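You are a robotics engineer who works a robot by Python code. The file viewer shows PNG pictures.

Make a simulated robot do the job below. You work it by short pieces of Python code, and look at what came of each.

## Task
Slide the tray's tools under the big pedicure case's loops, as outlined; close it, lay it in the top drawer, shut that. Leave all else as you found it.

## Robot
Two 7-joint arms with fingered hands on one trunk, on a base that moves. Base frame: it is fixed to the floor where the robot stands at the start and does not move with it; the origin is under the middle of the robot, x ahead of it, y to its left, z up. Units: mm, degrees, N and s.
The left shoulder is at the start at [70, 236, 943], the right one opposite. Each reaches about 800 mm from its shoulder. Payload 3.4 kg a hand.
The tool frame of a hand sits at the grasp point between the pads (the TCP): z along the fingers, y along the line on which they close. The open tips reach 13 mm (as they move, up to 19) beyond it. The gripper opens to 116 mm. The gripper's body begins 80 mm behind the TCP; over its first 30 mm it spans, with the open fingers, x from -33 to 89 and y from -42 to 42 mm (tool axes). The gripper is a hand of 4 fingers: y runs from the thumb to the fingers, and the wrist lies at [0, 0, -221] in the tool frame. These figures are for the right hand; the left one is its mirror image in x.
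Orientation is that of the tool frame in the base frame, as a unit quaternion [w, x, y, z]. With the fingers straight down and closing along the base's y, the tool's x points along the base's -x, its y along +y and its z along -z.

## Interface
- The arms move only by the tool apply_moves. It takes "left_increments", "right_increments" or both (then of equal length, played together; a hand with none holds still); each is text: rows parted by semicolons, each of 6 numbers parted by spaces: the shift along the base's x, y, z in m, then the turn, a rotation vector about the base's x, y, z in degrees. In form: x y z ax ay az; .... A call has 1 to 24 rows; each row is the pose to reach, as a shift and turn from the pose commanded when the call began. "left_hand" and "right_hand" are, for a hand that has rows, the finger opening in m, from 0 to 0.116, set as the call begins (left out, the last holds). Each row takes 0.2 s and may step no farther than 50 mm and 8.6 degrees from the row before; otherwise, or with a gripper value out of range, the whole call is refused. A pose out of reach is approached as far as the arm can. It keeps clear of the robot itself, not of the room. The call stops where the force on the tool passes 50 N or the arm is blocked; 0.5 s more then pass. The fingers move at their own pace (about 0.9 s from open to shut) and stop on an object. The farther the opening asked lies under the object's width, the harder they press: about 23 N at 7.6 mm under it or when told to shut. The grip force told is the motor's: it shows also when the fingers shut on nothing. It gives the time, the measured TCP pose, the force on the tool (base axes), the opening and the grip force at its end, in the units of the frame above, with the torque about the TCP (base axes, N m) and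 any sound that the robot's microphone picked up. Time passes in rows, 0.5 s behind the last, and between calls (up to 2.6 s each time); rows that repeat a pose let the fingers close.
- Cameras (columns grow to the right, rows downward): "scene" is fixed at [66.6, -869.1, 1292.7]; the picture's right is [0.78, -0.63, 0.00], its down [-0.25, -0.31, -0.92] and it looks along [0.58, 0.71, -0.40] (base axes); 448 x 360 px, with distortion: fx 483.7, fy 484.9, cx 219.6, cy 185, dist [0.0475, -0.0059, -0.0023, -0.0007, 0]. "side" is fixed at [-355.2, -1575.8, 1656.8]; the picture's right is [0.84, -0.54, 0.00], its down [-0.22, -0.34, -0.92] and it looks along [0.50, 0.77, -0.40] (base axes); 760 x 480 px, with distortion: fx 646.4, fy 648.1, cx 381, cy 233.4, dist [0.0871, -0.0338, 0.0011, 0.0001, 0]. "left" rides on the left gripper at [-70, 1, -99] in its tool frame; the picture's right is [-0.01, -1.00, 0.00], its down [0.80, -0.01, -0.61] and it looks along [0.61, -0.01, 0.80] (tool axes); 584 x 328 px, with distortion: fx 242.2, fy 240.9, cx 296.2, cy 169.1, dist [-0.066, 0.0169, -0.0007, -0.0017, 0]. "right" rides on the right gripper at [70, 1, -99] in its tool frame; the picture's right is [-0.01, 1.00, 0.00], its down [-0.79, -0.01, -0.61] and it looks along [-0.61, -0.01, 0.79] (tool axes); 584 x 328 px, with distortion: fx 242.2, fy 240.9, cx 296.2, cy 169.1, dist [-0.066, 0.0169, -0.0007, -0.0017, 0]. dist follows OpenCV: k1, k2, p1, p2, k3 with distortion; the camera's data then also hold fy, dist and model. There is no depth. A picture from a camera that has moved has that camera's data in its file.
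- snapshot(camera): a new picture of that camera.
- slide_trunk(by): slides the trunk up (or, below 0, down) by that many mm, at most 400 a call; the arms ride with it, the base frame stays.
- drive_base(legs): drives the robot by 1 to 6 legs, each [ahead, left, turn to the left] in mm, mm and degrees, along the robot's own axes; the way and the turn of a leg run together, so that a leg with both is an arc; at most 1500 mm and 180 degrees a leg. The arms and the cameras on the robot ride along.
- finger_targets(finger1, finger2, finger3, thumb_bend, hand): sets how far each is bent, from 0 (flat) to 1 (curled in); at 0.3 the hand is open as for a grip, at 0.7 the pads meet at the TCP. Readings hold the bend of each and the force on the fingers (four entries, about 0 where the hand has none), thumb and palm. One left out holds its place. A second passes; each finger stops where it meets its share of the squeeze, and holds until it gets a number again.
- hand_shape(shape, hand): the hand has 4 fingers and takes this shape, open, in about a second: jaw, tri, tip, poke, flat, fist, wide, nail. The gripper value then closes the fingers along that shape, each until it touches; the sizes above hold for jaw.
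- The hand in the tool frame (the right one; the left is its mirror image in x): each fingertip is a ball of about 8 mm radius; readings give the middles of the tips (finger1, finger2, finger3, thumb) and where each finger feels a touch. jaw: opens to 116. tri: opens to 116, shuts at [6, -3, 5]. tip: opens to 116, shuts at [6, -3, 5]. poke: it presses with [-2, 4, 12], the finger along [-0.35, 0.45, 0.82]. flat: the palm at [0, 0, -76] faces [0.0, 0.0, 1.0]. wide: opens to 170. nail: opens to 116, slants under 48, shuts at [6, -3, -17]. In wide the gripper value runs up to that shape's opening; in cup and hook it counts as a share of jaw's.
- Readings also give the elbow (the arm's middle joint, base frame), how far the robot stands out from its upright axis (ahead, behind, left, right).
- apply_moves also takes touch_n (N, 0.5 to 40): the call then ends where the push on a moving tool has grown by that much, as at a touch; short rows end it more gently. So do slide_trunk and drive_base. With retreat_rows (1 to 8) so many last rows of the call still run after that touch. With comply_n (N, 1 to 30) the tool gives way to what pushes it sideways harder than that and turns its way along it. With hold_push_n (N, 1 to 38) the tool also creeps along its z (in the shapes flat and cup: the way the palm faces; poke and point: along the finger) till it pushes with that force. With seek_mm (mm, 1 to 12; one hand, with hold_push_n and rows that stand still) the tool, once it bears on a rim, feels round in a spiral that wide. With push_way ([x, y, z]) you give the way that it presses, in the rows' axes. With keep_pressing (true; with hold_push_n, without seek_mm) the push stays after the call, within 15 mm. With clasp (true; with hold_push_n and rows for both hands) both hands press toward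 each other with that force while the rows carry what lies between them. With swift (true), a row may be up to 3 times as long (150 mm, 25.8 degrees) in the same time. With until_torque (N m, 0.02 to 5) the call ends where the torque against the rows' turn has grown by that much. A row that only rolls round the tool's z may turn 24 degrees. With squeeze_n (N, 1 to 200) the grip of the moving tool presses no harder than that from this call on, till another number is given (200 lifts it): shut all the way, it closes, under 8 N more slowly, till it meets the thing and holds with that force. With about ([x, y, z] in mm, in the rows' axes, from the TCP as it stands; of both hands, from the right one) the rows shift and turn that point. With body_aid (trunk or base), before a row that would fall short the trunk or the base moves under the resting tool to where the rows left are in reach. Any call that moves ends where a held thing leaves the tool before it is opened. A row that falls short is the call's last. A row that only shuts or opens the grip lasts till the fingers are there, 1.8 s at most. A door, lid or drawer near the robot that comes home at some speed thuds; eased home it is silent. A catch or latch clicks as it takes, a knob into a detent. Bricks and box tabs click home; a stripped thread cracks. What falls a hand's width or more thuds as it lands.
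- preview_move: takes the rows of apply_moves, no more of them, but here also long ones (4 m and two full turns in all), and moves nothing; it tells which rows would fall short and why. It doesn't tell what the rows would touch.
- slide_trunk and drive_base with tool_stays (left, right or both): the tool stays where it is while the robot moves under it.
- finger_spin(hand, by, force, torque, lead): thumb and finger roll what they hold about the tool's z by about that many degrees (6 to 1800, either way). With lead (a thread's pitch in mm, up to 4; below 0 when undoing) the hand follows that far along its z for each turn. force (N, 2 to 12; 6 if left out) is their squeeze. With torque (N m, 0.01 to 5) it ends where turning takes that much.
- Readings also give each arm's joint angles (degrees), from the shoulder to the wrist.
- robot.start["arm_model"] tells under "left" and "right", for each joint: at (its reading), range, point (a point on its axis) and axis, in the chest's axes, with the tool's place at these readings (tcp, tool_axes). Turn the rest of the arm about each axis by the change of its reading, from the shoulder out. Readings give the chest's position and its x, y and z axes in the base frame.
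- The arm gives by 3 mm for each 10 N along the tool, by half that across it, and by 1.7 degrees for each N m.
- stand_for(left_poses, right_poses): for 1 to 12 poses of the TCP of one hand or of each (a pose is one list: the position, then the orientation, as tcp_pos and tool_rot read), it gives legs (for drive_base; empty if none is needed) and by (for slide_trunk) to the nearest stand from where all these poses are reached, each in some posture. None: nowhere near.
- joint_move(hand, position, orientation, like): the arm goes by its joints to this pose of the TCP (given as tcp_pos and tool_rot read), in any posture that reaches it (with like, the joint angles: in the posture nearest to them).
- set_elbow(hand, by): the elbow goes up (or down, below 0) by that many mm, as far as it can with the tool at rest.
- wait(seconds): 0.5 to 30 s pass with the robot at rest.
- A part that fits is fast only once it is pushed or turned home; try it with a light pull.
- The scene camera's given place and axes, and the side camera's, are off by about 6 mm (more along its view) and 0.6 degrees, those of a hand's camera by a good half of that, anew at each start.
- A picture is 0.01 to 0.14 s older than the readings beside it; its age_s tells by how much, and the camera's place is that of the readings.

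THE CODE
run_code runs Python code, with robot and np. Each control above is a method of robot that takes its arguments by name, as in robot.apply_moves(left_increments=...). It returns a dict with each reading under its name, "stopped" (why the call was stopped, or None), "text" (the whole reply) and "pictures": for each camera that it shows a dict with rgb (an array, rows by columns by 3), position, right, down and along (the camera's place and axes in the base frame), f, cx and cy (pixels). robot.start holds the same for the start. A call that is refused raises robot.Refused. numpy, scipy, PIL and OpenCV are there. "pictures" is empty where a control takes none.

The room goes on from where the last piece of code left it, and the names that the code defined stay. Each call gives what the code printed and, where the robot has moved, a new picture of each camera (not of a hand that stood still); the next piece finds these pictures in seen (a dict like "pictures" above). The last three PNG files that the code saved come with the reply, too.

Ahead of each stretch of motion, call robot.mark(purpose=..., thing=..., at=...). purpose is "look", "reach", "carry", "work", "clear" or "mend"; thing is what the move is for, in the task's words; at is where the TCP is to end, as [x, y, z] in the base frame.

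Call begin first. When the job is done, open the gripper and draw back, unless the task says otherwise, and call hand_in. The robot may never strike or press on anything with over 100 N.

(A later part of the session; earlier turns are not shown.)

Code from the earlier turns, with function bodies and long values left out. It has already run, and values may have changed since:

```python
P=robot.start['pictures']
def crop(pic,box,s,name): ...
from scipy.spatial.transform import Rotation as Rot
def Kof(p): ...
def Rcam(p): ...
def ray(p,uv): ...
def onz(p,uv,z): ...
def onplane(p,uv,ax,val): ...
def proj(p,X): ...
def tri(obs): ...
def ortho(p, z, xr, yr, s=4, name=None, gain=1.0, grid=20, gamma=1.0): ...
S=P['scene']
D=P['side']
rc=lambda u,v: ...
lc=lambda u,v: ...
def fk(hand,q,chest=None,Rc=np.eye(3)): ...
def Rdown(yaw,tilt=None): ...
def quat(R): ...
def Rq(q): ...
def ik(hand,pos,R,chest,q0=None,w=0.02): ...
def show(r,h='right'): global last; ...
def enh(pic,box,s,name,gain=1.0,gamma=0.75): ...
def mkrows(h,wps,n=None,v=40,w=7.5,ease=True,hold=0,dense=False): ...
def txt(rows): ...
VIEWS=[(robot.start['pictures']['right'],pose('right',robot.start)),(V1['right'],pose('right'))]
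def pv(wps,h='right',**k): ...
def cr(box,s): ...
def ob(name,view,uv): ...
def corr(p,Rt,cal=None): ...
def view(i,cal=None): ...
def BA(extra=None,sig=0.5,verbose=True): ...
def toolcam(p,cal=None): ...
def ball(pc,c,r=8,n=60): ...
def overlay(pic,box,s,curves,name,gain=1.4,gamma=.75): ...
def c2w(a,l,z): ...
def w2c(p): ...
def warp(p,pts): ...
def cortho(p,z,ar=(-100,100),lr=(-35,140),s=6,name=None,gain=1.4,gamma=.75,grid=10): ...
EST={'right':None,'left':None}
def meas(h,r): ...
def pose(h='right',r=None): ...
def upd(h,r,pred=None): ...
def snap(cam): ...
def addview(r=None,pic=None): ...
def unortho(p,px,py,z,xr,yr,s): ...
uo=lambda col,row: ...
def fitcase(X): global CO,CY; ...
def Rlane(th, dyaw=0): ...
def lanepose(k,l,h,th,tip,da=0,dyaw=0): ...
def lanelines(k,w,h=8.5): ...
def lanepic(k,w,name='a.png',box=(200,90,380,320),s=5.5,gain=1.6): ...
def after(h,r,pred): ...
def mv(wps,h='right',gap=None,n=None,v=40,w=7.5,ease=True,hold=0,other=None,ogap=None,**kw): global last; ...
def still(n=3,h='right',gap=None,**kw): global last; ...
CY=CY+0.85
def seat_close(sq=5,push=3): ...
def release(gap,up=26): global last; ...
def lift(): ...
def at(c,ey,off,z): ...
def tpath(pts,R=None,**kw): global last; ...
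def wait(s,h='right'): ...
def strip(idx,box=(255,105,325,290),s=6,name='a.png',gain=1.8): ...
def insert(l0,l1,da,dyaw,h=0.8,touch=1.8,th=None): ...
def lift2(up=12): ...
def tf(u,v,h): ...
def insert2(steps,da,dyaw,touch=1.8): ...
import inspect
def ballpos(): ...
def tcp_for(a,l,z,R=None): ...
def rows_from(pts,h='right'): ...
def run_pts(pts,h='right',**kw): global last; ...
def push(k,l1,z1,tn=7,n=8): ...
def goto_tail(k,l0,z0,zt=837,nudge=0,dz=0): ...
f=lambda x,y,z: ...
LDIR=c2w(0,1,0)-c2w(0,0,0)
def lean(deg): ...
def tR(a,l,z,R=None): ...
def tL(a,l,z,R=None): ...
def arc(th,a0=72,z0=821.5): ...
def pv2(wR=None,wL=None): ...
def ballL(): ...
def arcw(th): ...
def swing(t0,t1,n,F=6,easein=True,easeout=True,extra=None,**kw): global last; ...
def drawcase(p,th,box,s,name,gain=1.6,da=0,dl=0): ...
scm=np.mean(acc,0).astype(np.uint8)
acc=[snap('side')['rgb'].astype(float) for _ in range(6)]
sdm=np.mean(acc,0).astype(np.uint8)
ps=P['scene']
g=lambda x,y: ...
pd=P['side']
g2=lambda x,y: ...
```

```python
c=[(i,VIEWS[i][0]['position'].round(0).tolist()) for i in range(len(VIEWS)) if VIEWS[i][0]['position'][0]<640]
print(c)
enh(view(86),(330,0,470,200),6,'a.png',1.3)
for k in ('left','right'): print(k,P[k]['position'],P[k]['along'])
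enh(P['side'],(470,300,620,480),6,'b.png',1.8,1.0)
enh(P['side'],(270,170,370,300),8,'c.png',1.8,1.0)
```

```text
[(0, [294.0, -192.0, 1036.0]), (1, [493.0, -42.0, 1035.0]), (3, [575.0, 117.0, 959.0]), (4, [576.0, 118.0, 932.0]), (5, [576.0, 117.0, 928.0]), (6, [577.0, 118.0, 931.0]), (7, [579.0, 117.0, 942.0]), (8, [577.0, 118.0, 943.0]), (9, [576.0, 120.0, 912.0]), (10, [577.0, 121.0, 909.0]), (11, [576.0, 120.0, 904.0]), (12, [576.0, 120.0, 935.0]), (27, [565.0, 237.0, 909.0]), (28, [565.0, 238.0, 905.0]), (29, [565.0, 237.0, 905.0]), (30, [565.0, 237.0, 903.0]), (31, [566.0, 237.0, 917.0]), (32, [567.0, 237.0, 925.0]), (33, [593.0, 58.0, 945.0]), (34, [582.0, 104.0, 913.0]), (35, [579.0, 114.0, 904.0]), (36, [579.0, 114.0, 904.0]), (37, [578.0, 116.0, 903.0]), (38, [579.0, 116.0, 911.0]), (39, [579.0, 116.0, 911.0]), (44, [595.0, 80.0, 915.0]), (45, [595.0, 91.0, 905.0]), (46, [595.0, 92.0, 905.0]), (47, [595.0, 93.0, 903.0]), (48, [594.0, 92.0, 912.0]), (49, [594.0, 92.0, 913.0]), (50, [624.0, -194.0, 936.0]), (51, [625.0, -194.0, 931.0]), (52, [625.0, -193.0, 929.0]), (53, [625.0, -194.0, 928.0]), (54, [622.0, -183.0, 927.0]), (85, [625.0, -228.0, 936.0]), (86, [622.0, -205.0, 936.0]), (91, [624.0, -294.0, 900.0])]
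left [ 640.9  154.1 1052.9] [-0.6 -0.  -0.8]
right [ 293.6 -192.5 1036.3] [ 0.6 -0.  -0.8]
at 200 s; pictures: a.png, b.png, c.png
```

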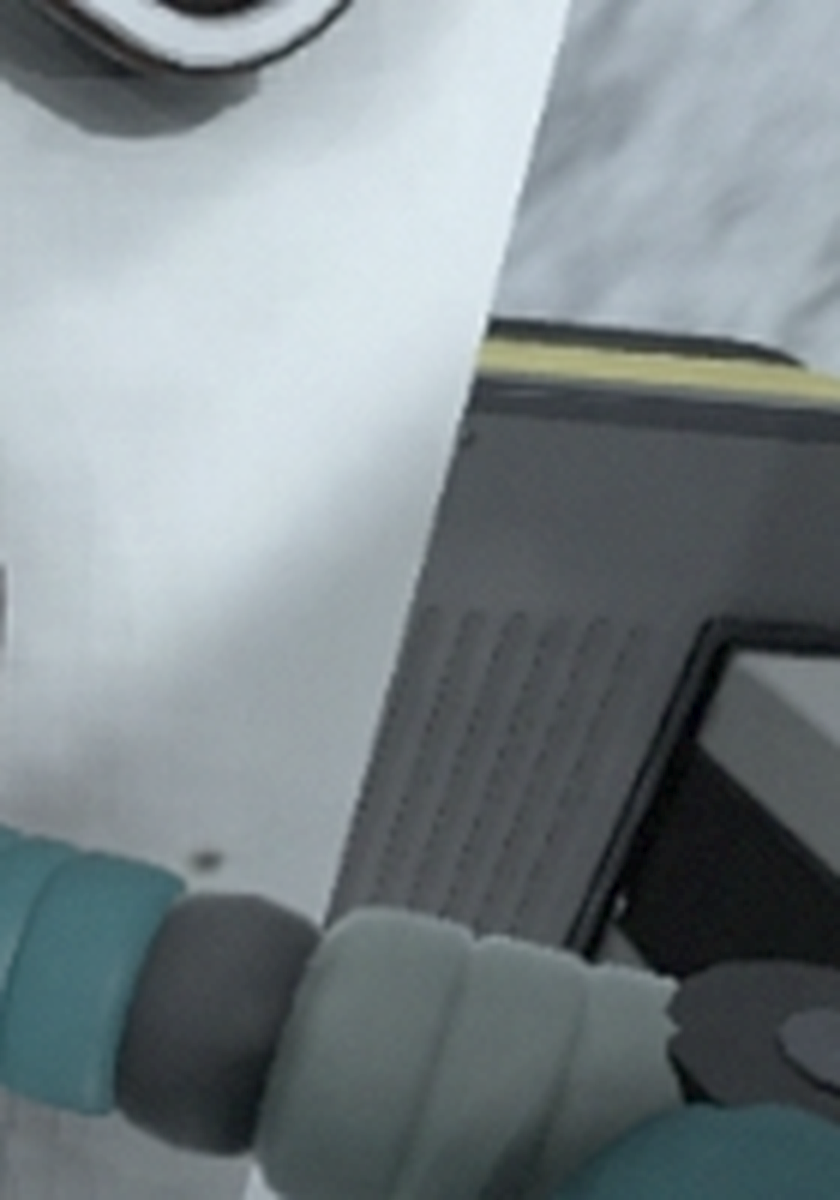

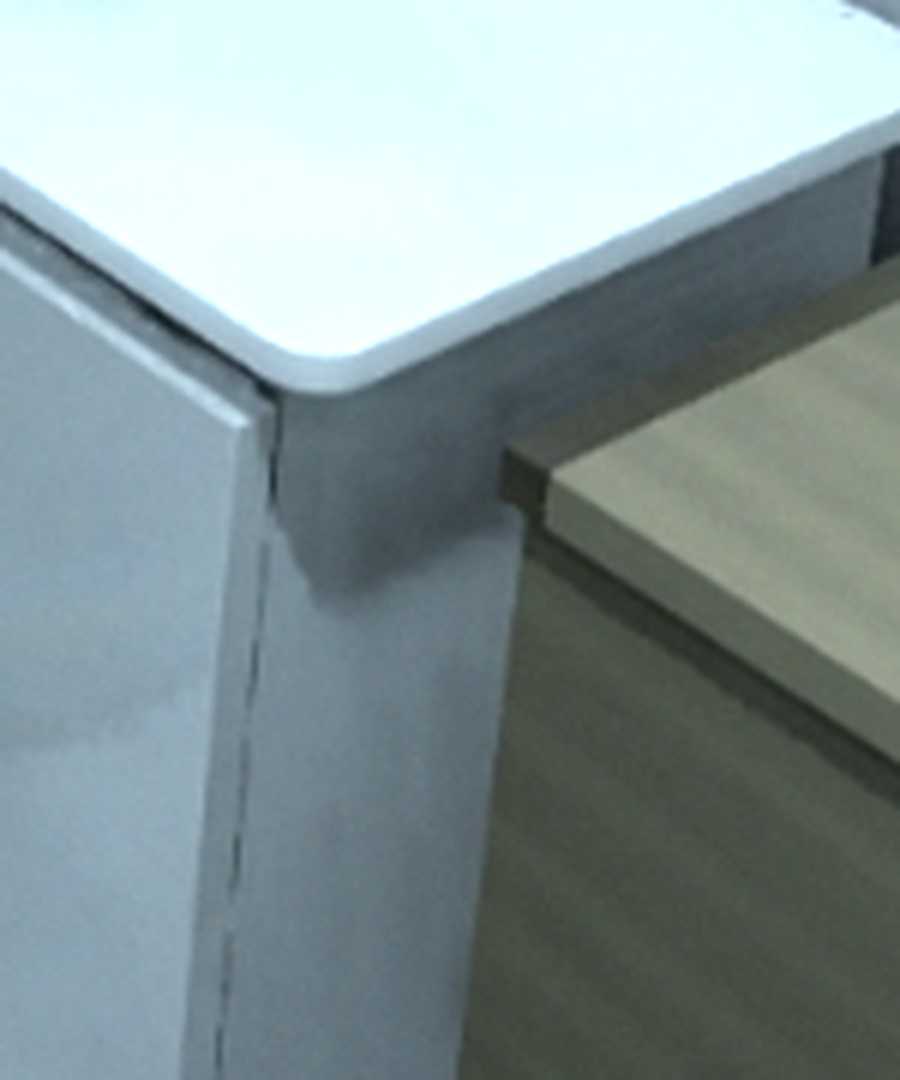

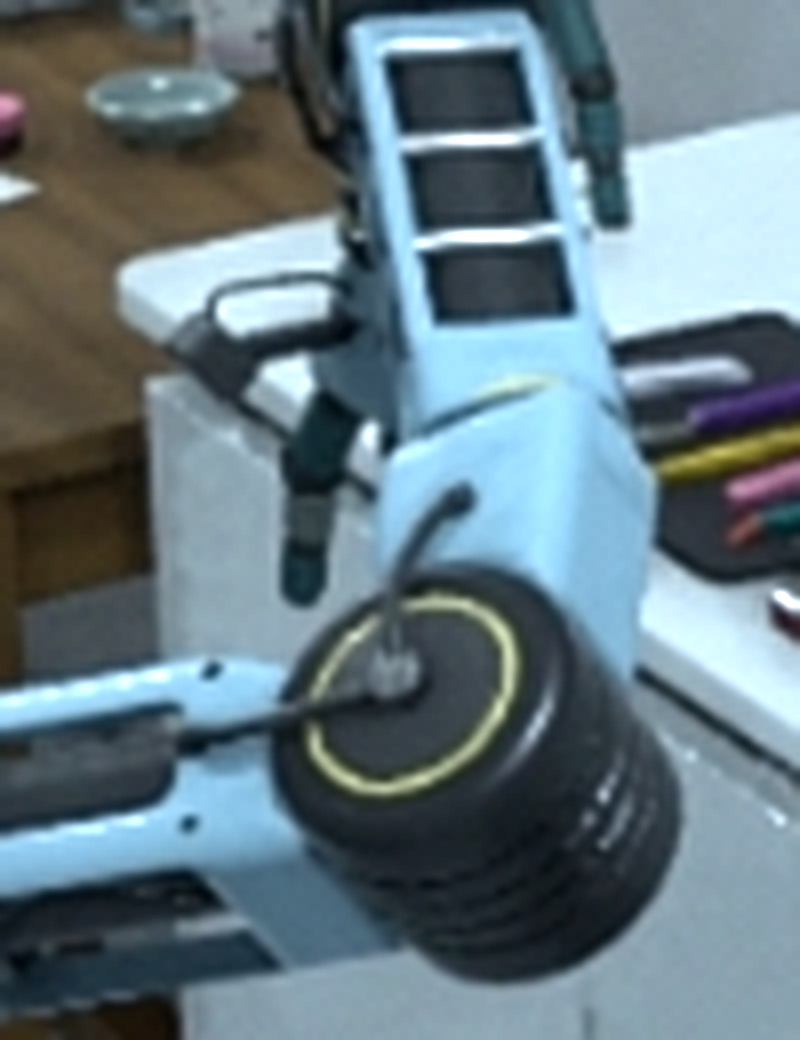

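```python
enh(view(0),(0,0,584,328),2.3,'a.png',1.3)
enh(view(1),(0,0,584,328),2.3,'b.png',1.3)
enh(view(3),(0,100,584,328),2.3,'c.png',1.3)
```

```text
at 200 s; pictures: a.png, b.png, c.png
```

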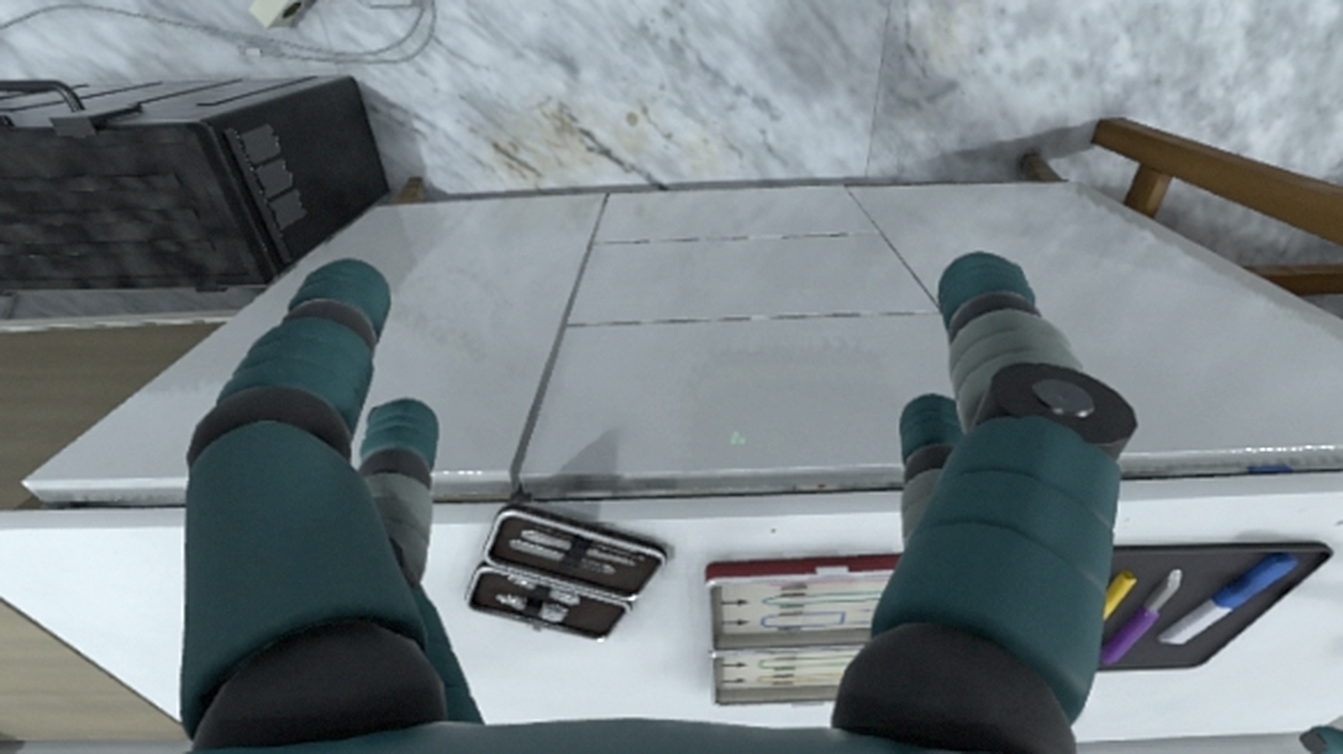

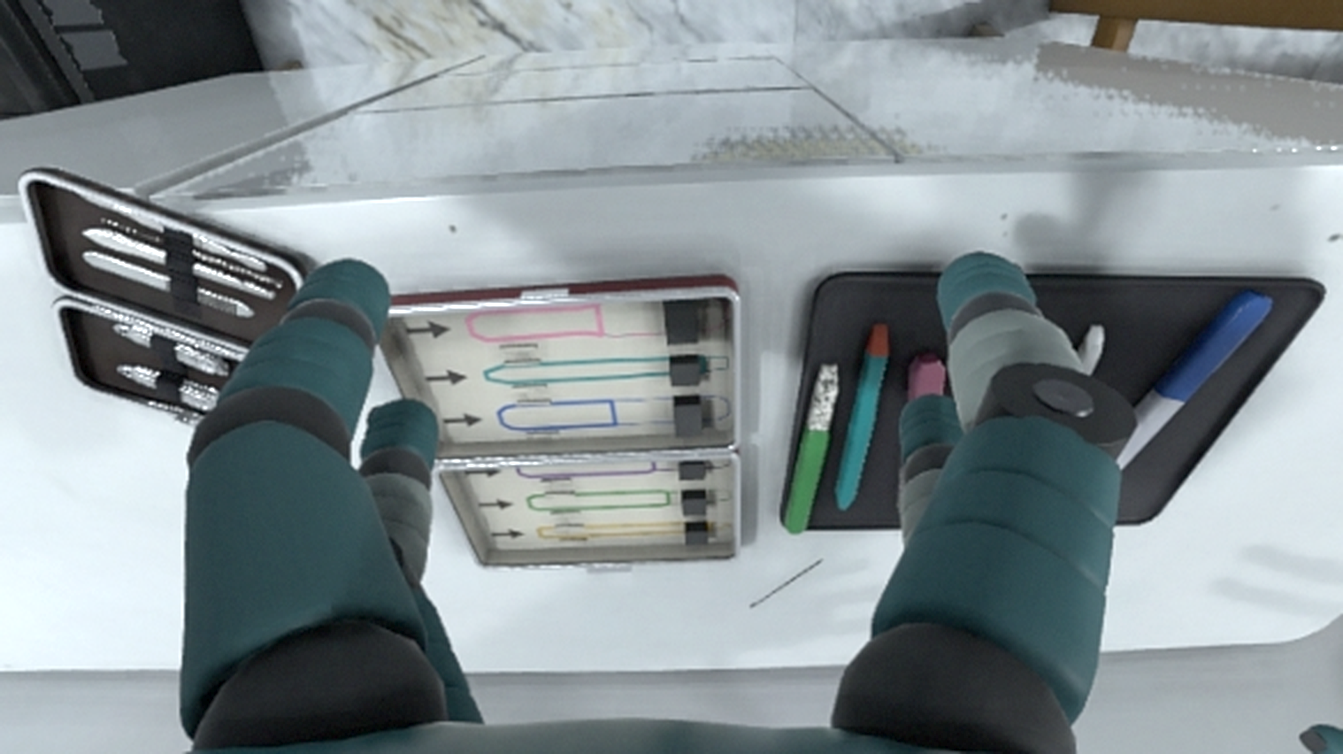

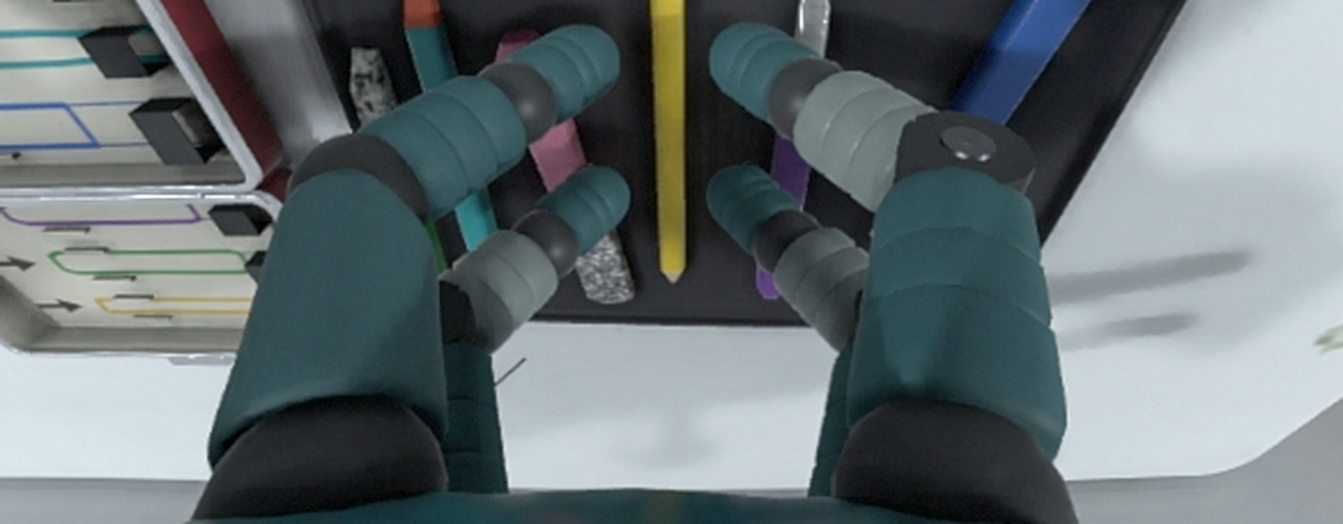

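```python
enh(view(0),(200,120,430,235),6,'a.png',1.4,1.0)
enh(view(1),(40,10,420,100),3.6,'b.png',1.2,1.0)
q=lambda x,y:(x/2.3-.5,y/2.3-.5)
p0,p1=view(0),view(1)
for a,b in (((938,312),(808,87)),((567,326),(357,113)),((876,232),(787,63))):
    try: print(tri([(p0,q(*a)),(p1,q(*b))]))
    except Exception as e: print(tri(p0,q(*a),p1,q(*b)))
```

```text
(array([555.1,  57.2, 562.4]), [0.2, 0.2])
(array([ 569.4, -304.8,  553.6]), [3.8, 3.8])
(array([567.7,  75.5, 309.6]), [6.1, 6.1])
at 200 s; pictures: a.png, b.png
```

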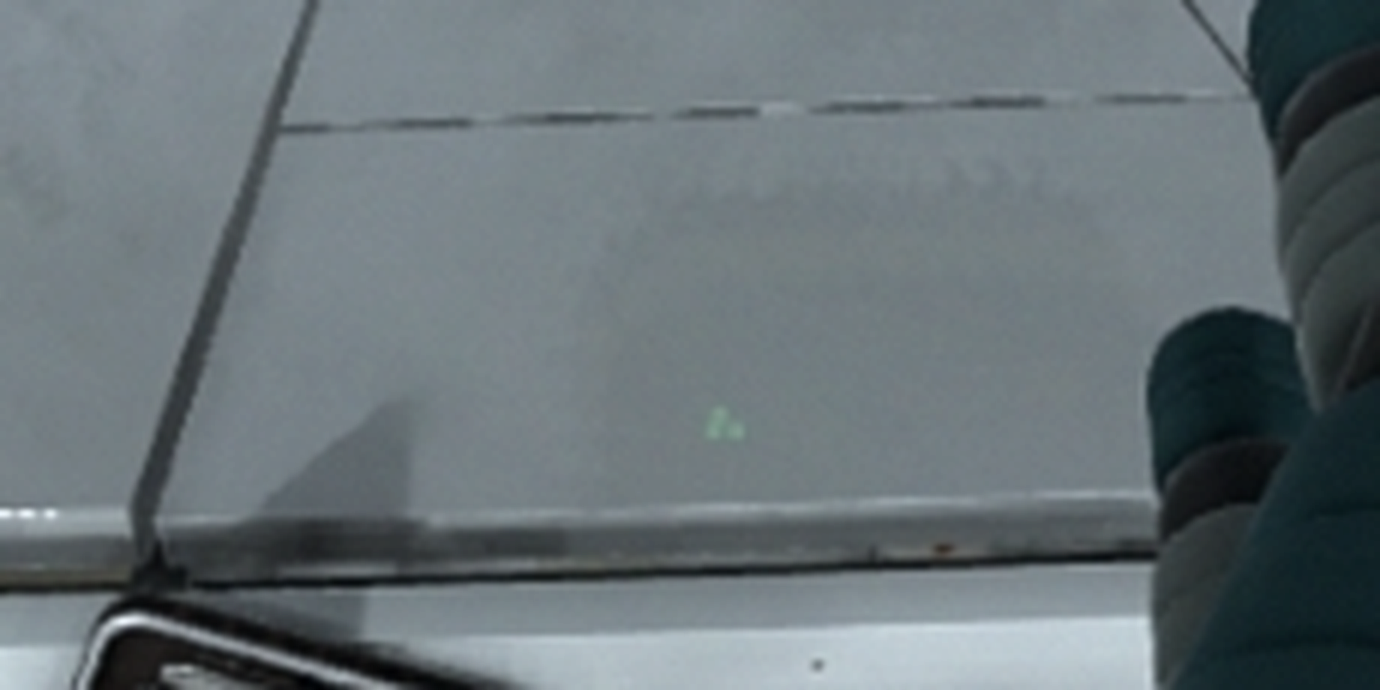

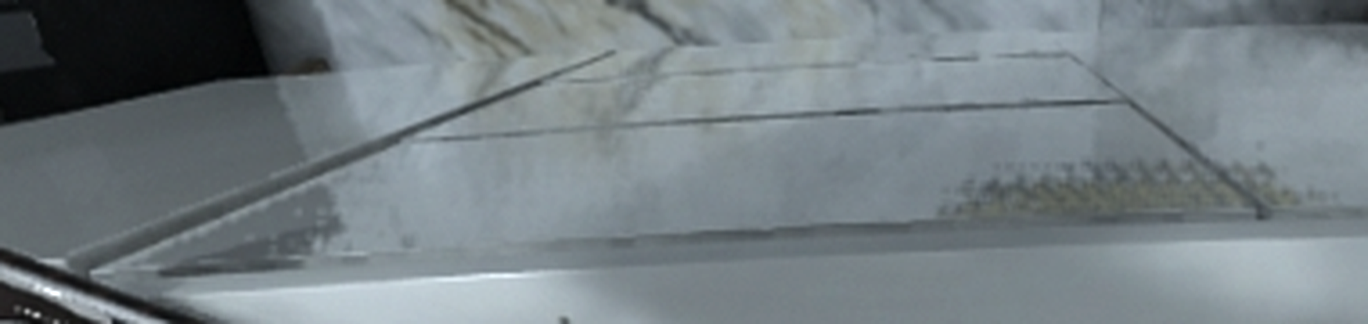

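```python
q0=lambda x,y:(200+x/6-.5,120+y/6-.5); q1=lambda x,y:(40+x/3.6-.5,10+y/3.6-.5)
def onfront(p,uv,off=0):
    o,d=ray(p,uv); n=np.array([np.cos(np.radians(1.4)),np.sin(np.radians(1.4)),0]); X0=np.array([559.5+off,-70,0]); return o+d*((X0-o)@n)/(d@n)
print('slab top',onfront(p0,q0(700,630)),'slab bottom',onfront(p0,q0(700,578)),'front top',onfront(p0,q0(700,508)),'seam',onfront(p0,q0(700,113)))
print('right side',onfront(p0,q0(158,518)),onfront(p0,q0(282,130)),'left',onfront(p0,q0(1258,95)))
print('v1 slab top',onfront(p1,q1(700,262)),'bottom',onfront(p1,q1(700,243)),'front top',onfront(p1,q1(700,232)),'seam',onfront(p1,q1(700,119)),onfront(p1,q1(1125,100)),onfront(p1,q1(1262,210)))
print('back of top face',onz(p0,q0(700,568),770))
print(robot.start['arm_model']['right'])
```

```text
slab top [ 561.8 -163.5  809.3] slab bottom [ 561.8 -162.5  792.8] front top [ 561.7 -161.   768.6] seam [ 561.4 -147.8  563. ]
right side [ 565.2 -303.3  767.6] [ 565.2 -303.9  565.6] left [556.3  62.5 561. ]
v1 slab top [560.2 -98.3 801.7] bottom [ 560.3 -102.3  783.3] front top [ 560.4 -104.8  771.4] seam [ 561.5 -150.9  556.9] [556.3  60.9 553.8] [556.3  60.7 769.6]
back of top face [ 583.2 -160.3  770. ]
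{'at': [110.48, 52.51, -71.53, 113.8, -62.27, 115.18, 159.69], 'range': [[-66.0, 170.0], [-23.0, 147.0], [-147.0, 147.0], [2.0, 144.0], [-164.0, 164.0], [-115.0, 115.0], [-172.0, 172.0]], 'point': [[67.2, -168.7, 0.4], [67.2, -235.6, 0.4], [113.9, -300.7, 18.1], [239.9, -436.0, 75.3], [292.1, -367.8, 128.9], [356.5, -192.6, 217.1], [356.7, -192.6, 162.1]], 'axis': [[0.0, -1.0, 0.0005], [0.3526, -0.0005, -0.9358], [0.5695, -0.7934, 0.215], [-0.5697, -0.1924, 0.799], [0.3124, 0.8486, 0.427], [-0.9379, 0.3468, -0.0029], [0.0034, 0.0006, -1.0]], 'slides': [False, False, False, False, False, False, False], 'tcp': [357.3, -192.5, -4.4], 'tool_axes': [[-1.0, -0.0003, -0.0034], [-0.0003, 1.0, 0.0006], [0.0034, 0.0006, -1.0]]}
at 200 s; pictures: none, as the robot has not moved
```

```python
robot.mark(purpose='work',thing='big pedicure case (check its catch with a light pull)',at=(pose('right')[0]+[0,0,6]).round(1).tolist())
r=swing(180,175.5,4,F=6,easein=True,easeout=True)
enh(view(-1),(140,90,360,220),6,'a.png',1.8)
sc=snap('scene'); enh(sc,(165,190,265,240),12,'b.png',1.5)
```

```text
t 201.5 stopped: None
left pos [609.5  -2.1 851.4] ypr [93.7 27.8 -0. ] F [-0.3, 5.4, -0.7] T [0.04, 0.01, 0.01] gap 0.2 grip 0.0
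   ff [0.1, 0.0, 0.1, 0.0, 5.7, 0.0] tips [[-19.0, 12.9, -20.9], [19.0, 12.3, -20.4], [18.8, -12.1, -20.9], [-1.9, 0.7, 5.0]] q [87.5, 9.2, -87.1, 94.1, -91.7, 64.8, 88.5]
right pos [ 619.1 -185.5  849.3] ypr [ 93.4 -27.8   0.2] F [0.4, -5.4, -0.6] T [-0.06, -0.03, -0.06] gap 0.2 grip 0.1
   ff [0.0, 0.1, 0.0, 0.1, 5.7, 0.1] tips [[19.1, 13.1, -21.2], [-19.1, 11.7, -20.7], [-19.3, -12.8, -22.0], [2.7, -1.3, 6.5]] q [62.6, 83.3, -60.2, 102.3, -65.7, 86.1, 14.4]
  > left joints allow a turn about the tool's z of: [260.0, -80.0]
  > right joints allow a turn about the tool's z of: [150.0, -180.0]
  meas-pred [-0.1  0.6 -0.6] rot [0.14, -0.09, -0.02] cam-read [-0.6  0.3  0.8]
  view 92 est [ 618.8 -185.6  850. ] touch [None, None, None, [-4.8, -3.5, 11.9]]
  meas-pred [ 0.  -1.3  1. ] rot [-0.01, -0.03, -0.03] 
balls [-77.8 -39.9 844.4] [-76.7 141.2 844.6] [None, None, None, [5.3, -0.1, 10.7]]
at 202 s; pictures: scene, right, left, side, a.png, b.png
```

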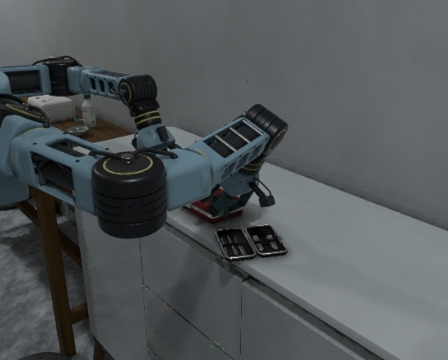

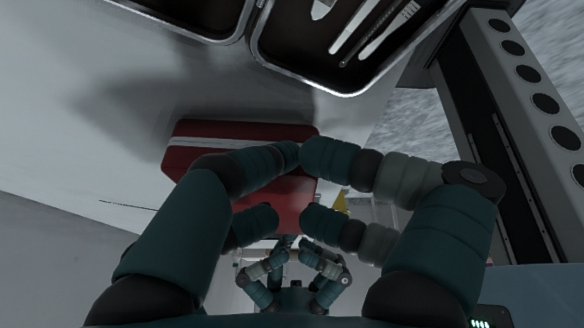

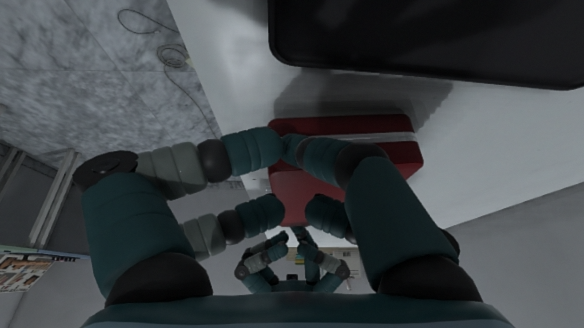

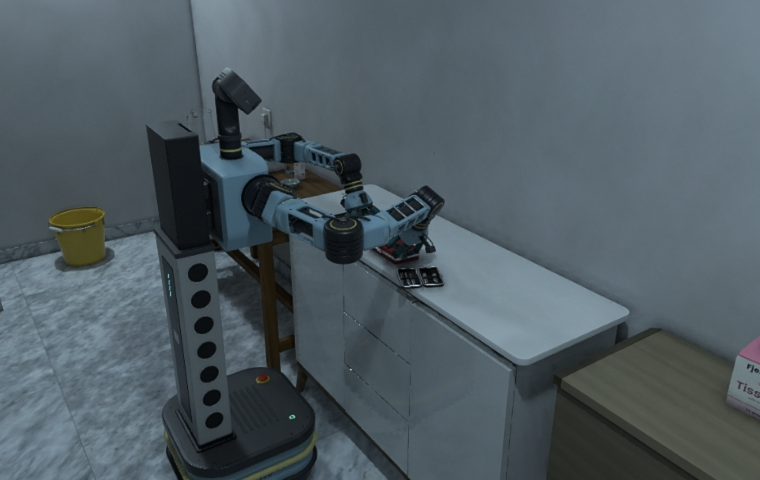

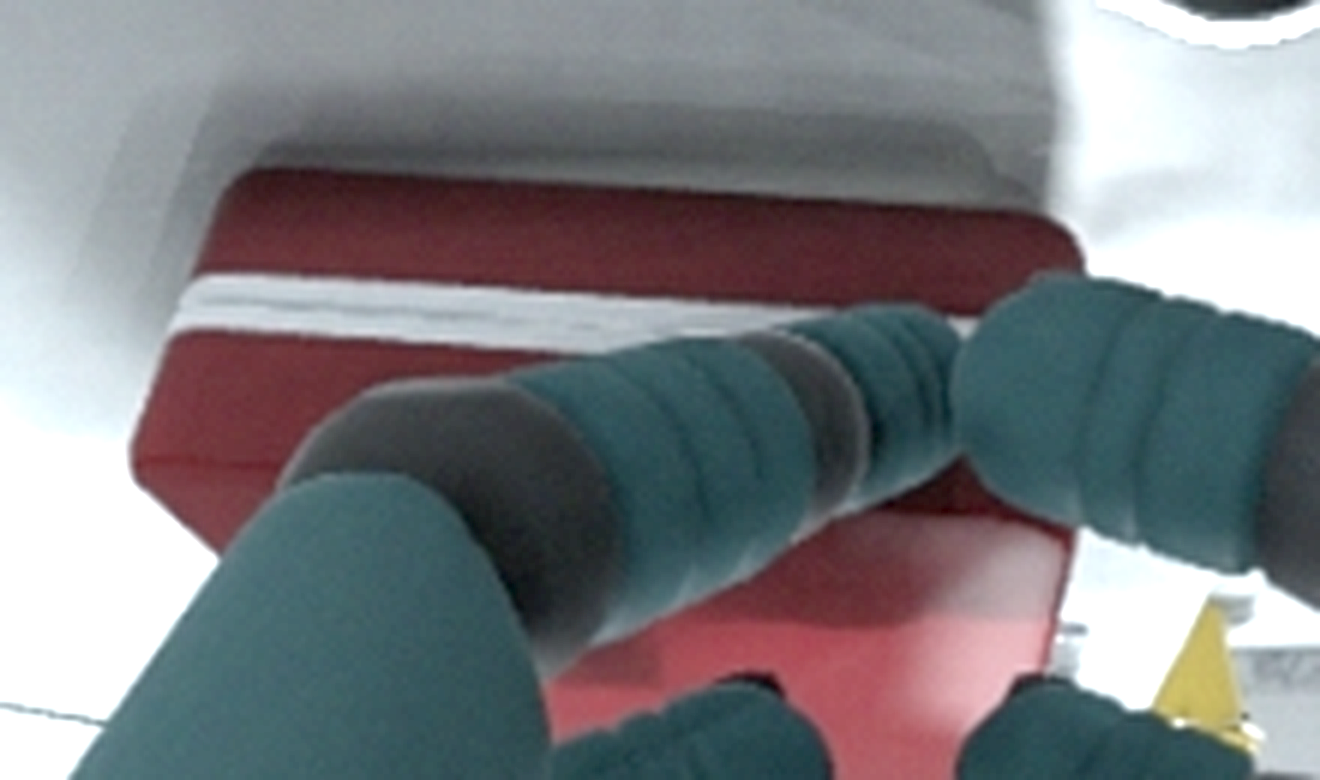

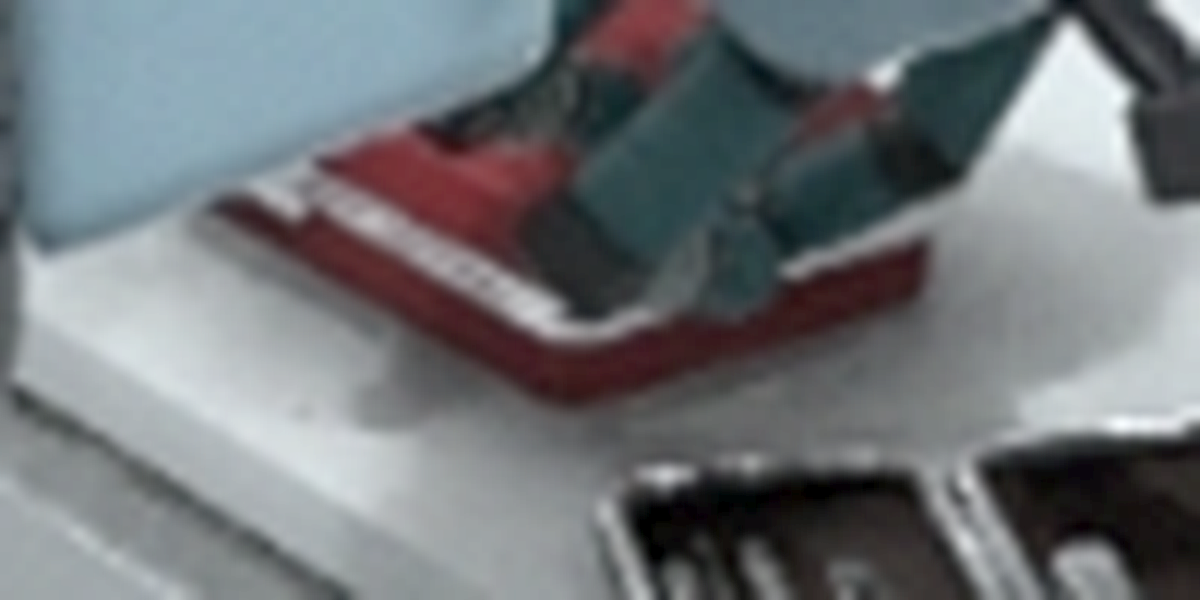

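```python
FY=1.4; FX=np.array([np.cos(np.radians(FY)),np.sin(np.radians(FY)),0]); FYv=np.array([-FX[1],FX[0],0])
def f2w(d,y,z): return np.array([559.5,-70,0])+d*FX+(y+70)*FYv+[0,0,z]     # d: depth behind the shut front's face
def w2f(p): q=np.array(p)-[559.5,-70,0]; return np.array([q@FX,q@FYv-70,p[2]])
def Rt(tilt,yaw=0): return Rot.from_euler('z',yaw,degrees=True).as_matrix()@Rot.from_rotvec(-np.radians(tilt)*FYv).as_matrix()@Rdown(90+FY)
print(Rt(65))
pl,Rl=pose('left'); pr,Rr=pose('right')
wl=[(pl+[0,0,-6]+10*LDIR,Rl),(pl+[-5,30,30],Rl),(f2w(-70,20,850),Rt(25)),(f2w(-70,0,735),Rt(60)),(f2w(-10,0,730),Rt(60)),(f2w(-45,0,800),Rt(30)),(f2w(-35,0,760),Rt(30))]
wr=[(pr+[0,0,-6]-10*LDIR,Rr),(pr+[0,-15,30],Rr)]+[((640,-200,925),Rdown(90+CY))]*5
pv2(wr,wl)
```

```text
[[ 0.  -0.4  0.9]
 [-1.  -0.   0. ]
 [-0.  -0.9 -0.4]]
left hand would fall short: row 4, 5, 6 (row 4: the arm would meet the robot's body; short by 94.0 mm and 28.0 degrees; another posture of the arm reaches the last pose; with body_aid the robot looks for a place from which the rows are in reach)
left fingertips at the last pose, as now bent (base frame): [[500.0, 16.0, 773.0], [501.0, -21.0, 773.0], [522.0, -21.0, 785.0], [523.0, 0.0, 756.0]]
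right fingertips at the last pose, as now bent (base frame): [[628.0, -219.0, 946.0], [627.0, -181.0, 946.0], [652.0, -179.0, 946.0], [642.0, -200.0, 919.0]]
at 202 s; pictures: scene, side
```

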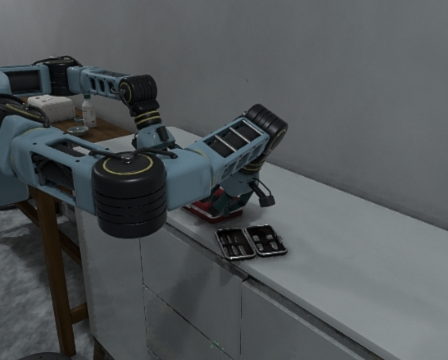

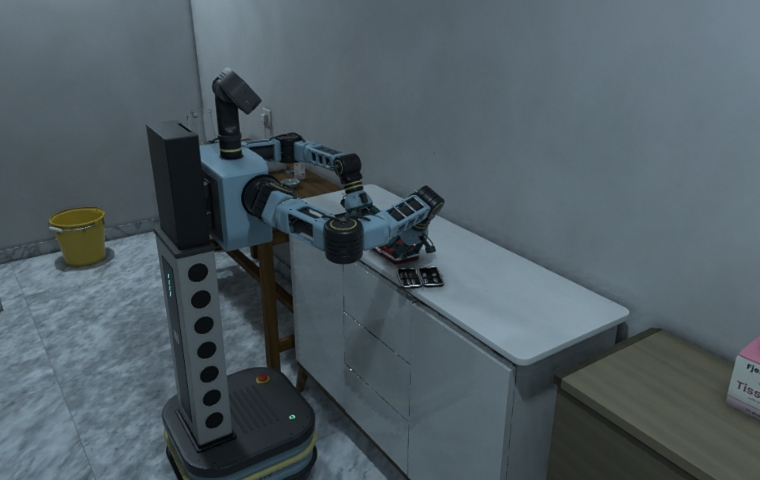

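```python
def pv1(h,w,sh):
    p0,R0=pose(h); rows=[np.r_[(np.array(p)-np.array(sh)-p0)/1000,np.degrees(Rot.from_matrix(R@R0.T).as_rotvec())] for p,R in w]
    r=robot.preview_move(**{h+'_increments':txt(rows)}); print('  ',h,r['text'].split('\n')[0])
for sh in ((-190,0,0),(-190,-100,0),(-190,-200,0),(-240,-100,0)):
    print(sh); s=np.array(sh)
    wl=[(pl+[-5,40,60]+s,Rt(0)),(f2w(-70,10,735),Rt(60)),(f2w(-10,10,730),Rt(60)),(f2w(-70,10,740),Rt(50)),(f2w(-45,10,800),Rt(30)),(f2w(-35,10,760),Rt(30)),(f2w(-120,10,760),Rt(10)),(f2w(-220,10,760),Rt(0))]
    wr=[(np.array([645,-150,900])+s,Rdown(91.4)),(f2w(-100,-130,860),Rdown(91.4)),(f2w(-100,-130,720),Rdown(91.4)),(f2w(-100,-130,600),Rdown(91.4))]
    pv1('left',wl,sh); pv1('right',wr,sh)
```

```text
(-190, 0, 0)
   left every row is in reach
   right every row is in reach
(-190, -100, 0)
   left every row is in reach
   right right hand would fall short: row 3, 4 (row 3: the arm would meet the other arm; short by 24.0 mm and 0.0 degrees; another posture of the arm reaches the last pose; with body_aid the robot looks for a place from which the rows are in reach)
(-190, -200, 0)
   left every row is in reach
   right right hand would fall short: row 2, 3, 4 (row 2: the arm would meet the other arm; short by 33.0 mm and 0.0 degrees; another posture of the arm reaches the last pose; with body_aid the robot looks for a place from which the rows are in reach)
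(-240, -100, 0)
   left every row is in reach
   right every row is in reach
at 202 s; pictures: scene, side
```

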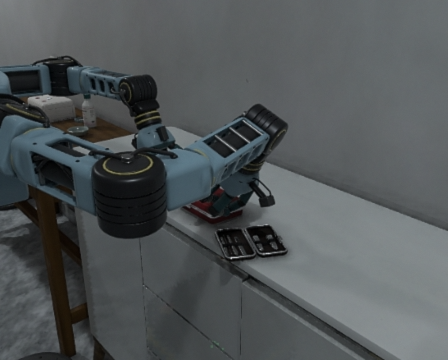

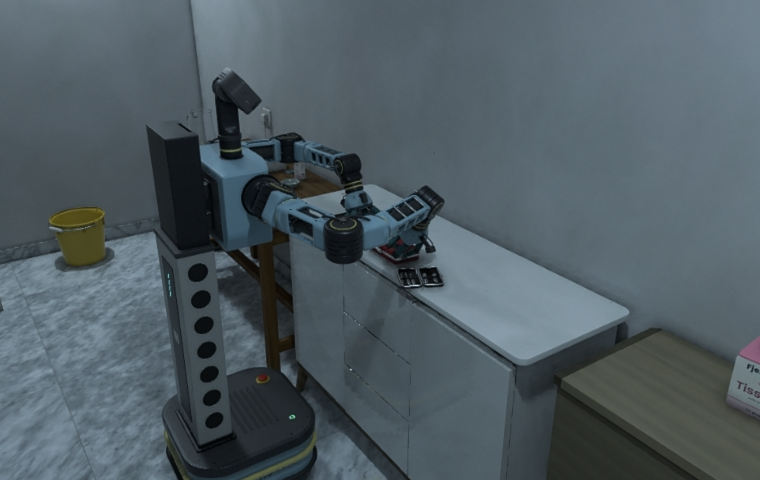

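```python
def seq(h,pre,wps,n,post=(),**k):
    """explicit poses 'pre' (one per row), then a smooth path through wps in n rows, then explicit 'post'"""
    p0,R0=pose(h); row=lambda p,R: np.r_[(np.array(p,float)-p0)/1000,np.degrees(Rot.from_matrix((R0 if R is None else R)@R0.T).as_rotvec())]
    rows=[row(*x) for x in pre]
    if wps:
        ps,Rs=(np.array(pre[-1][0],float),R0 if pre[-1][1] is None else pre[-1][1]) if pre else (p0,R0)
        keep=EST[h]; EST[h]=(ps,Rs); rr=mkrows(h,wps,n,**k); EST[h]=keep
        rows+=[row(ps+x[:3]*1000,Rot.from_rotvec(np.radians(x[3:])).as_matrix()@Rs) for x in rr]
    rows+=[row(*x) for x in post]
    return rows
def play(R=None,L=None,rg=None,lg=None,preview=False,**kw):
    global last
    a={}; pred={}
    for h,rows,g in (('right',R,rg),('left',L,lg)):
        if rows is None: continue
        a[h+'_increments']=txt(rows)
        if g is not None and not preview: a[h+'_hand']=g/1000
        p0,R0=pose(h); pred[h]=(p0+rows[-1][:3]*1000,Rot.from_rotvec(np.radians(rows[-1][3:])).as_matrix()@R0)
    if preview: print(robot.preview_move(**a)['text'].split('\n')[0]); return
    r=robot.apply_moves(**a,**kw); last=r; show(r,'both' if len(pred)==2 else list(pred)[0])
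    for h in pred: after(h,r,pred[h])
    return r
RG=Rdown(90+CY)
pl,Rl=pose('left'); pr,Rr=pose('right')
pre=lambda p,s:[(p+[0,0,-3.5],None),(p+[-.5,0,-6],None),(p+[-.5,0,-6]+s*3*LDIR,None),(p+[-.5,0,-3]+s*10*LDIR,None)]
R_=seq('right',pre(pr,-1),[(pr+[5,-12,28],lean(22)),(c2w(-55,10,900),lean(8)),(c2w(-50,80,900),RG)],10)
L_=seq('left',pre(pl,1),[(pl+[-8,22,26],lean(-24)),((570,110,895),lean(-10)),((560,160,895),Rt(8))],10)
play(R_,L_,preview=True)
robot.mark(purpose='reach',thing='big pedicure case (to pick it up)',at=c2w(-50,92,829).round(1).tolist())
r=play(R_,L_)
```

```text
every row is in reach
t 205.2 stopped: None
left pos [559.  158.9 897.3] ypr [91.3  0.3 -8.1] F [-0.5, 0.4, 0.2] T [0.02, 0.03, 0.0] gap 0.2 grip 0.0
   ff [0.0, 0.1, 0.0, 0.0, 0.0, 0.1] tips [[-19.0, 12.9, -20.9], [19.0, 12.3, -20.4], [18.8, -12.1, -20.9], [-1.0, 0.0, 5.7]] q [103.3, 22.3, -86.9, 117.3, -83.5, 92.3, 96.6]
right pos [639.2 -59.9 901.1] ypr [93.6 -0.4 -0.1] F [0.6, -0.6, -0.3] T [0.02, -0.02, 0.02] gap 0.2 grip 0.0
   ff [0.1, 0.1, 0.0, 0.1, 0.0, 0.1] tips [[19.1, 13.1, -21.2], [-19.1, 11.7, -20.7], [-19.3, -12.8, -22.0], [1.2, -0.2, 6.7]] q [85.2, 53.5, -69.3, 110.5, -86.7, 106.4, 53.3]
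  > left joints allow a turn about the tool's z of: [260.0, -120.0]
  > right joints allow a turn about the tool's z of: [120.0, -220.0]
  meas-pred [0.2 2.4 0.8] rot [0.41, -0.07, 0.13] cam-read [-0.9 -0.3 -0.6]
  view 93 est [638.7 -60.  900.8] touch None
  meas-pred [-1.  -1.1  2.3] rot [-0.25, -0.12, -0.12]
at 205 s; pictures: scene, right, left, side
```

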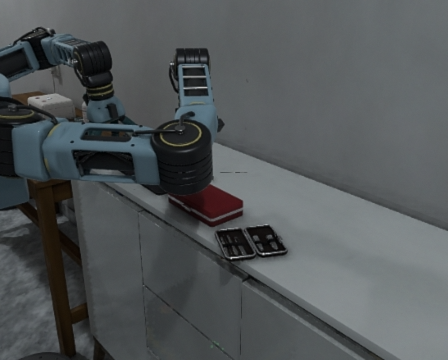

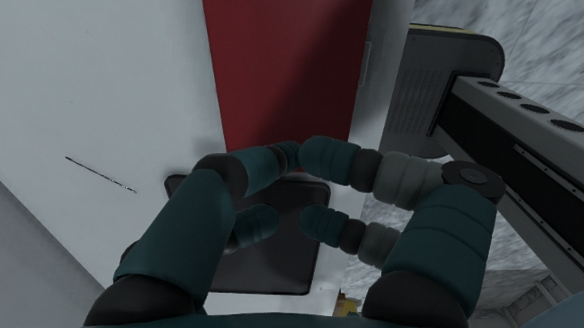

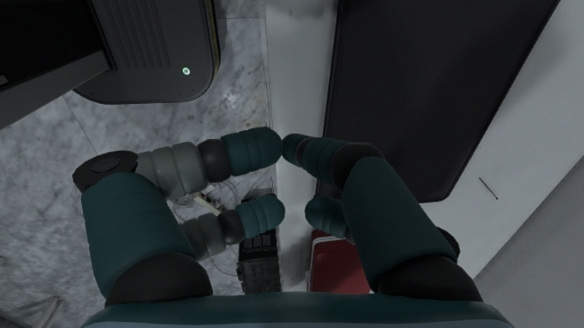

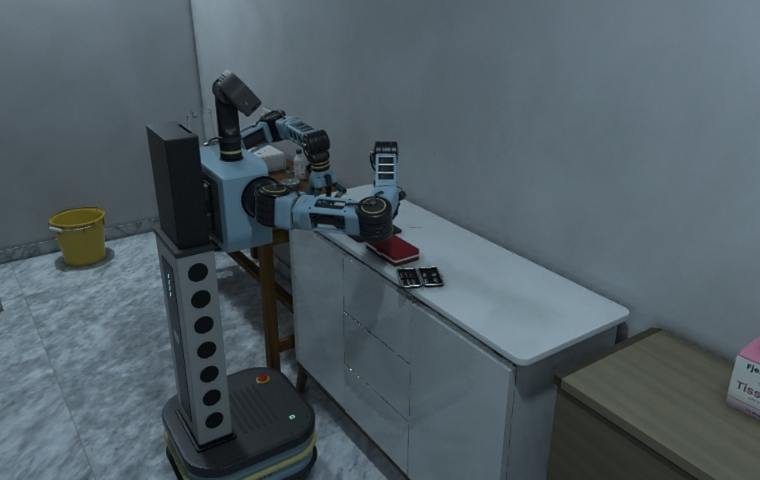

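```python
r=robot.hand_shape(shape='jaw',hand='right'); show(r,'right'); after('right',r,pose('right'))
cortho(view(-1),844,(-120,20),(10,160),s=7,name='a.png',gain=1.8)
cortho(view(-1),828,(-120,20),(10,160),s=7,name='b.png',gain=1.8)
```

```text
t 206.1 stopped: None
right pos [639.2 -60.  901. ] ypr [93.6 -0.4 -0.1] F [0.2, -0.2, -1.1] T [-0.03, 0.0, 0.0] gap 114.6 grip 0.1
   ff [0.0, 0.0, 0.0, 0.0, 0.0, 0.1] tips [[19.3, 62.0, 5.7], [-19.0, 62.3, 5.6], [-18.9, -61.9, 5.8], [18.2, -64.7, 5.2]] q [85.1, 53.5, -69.3, 110.5, -86.6, 106.4, 53.3]
  meas-pred [ 0.  -0.1 -0.1] rot [0.0, 0.0, 0.0] cam-read [-0.9 -0.4 -0.7]
  view 94 est [638.7 -60.1 900.7] touch None
at 206 s; pictures: scene, right, side, a.png, b.png
```

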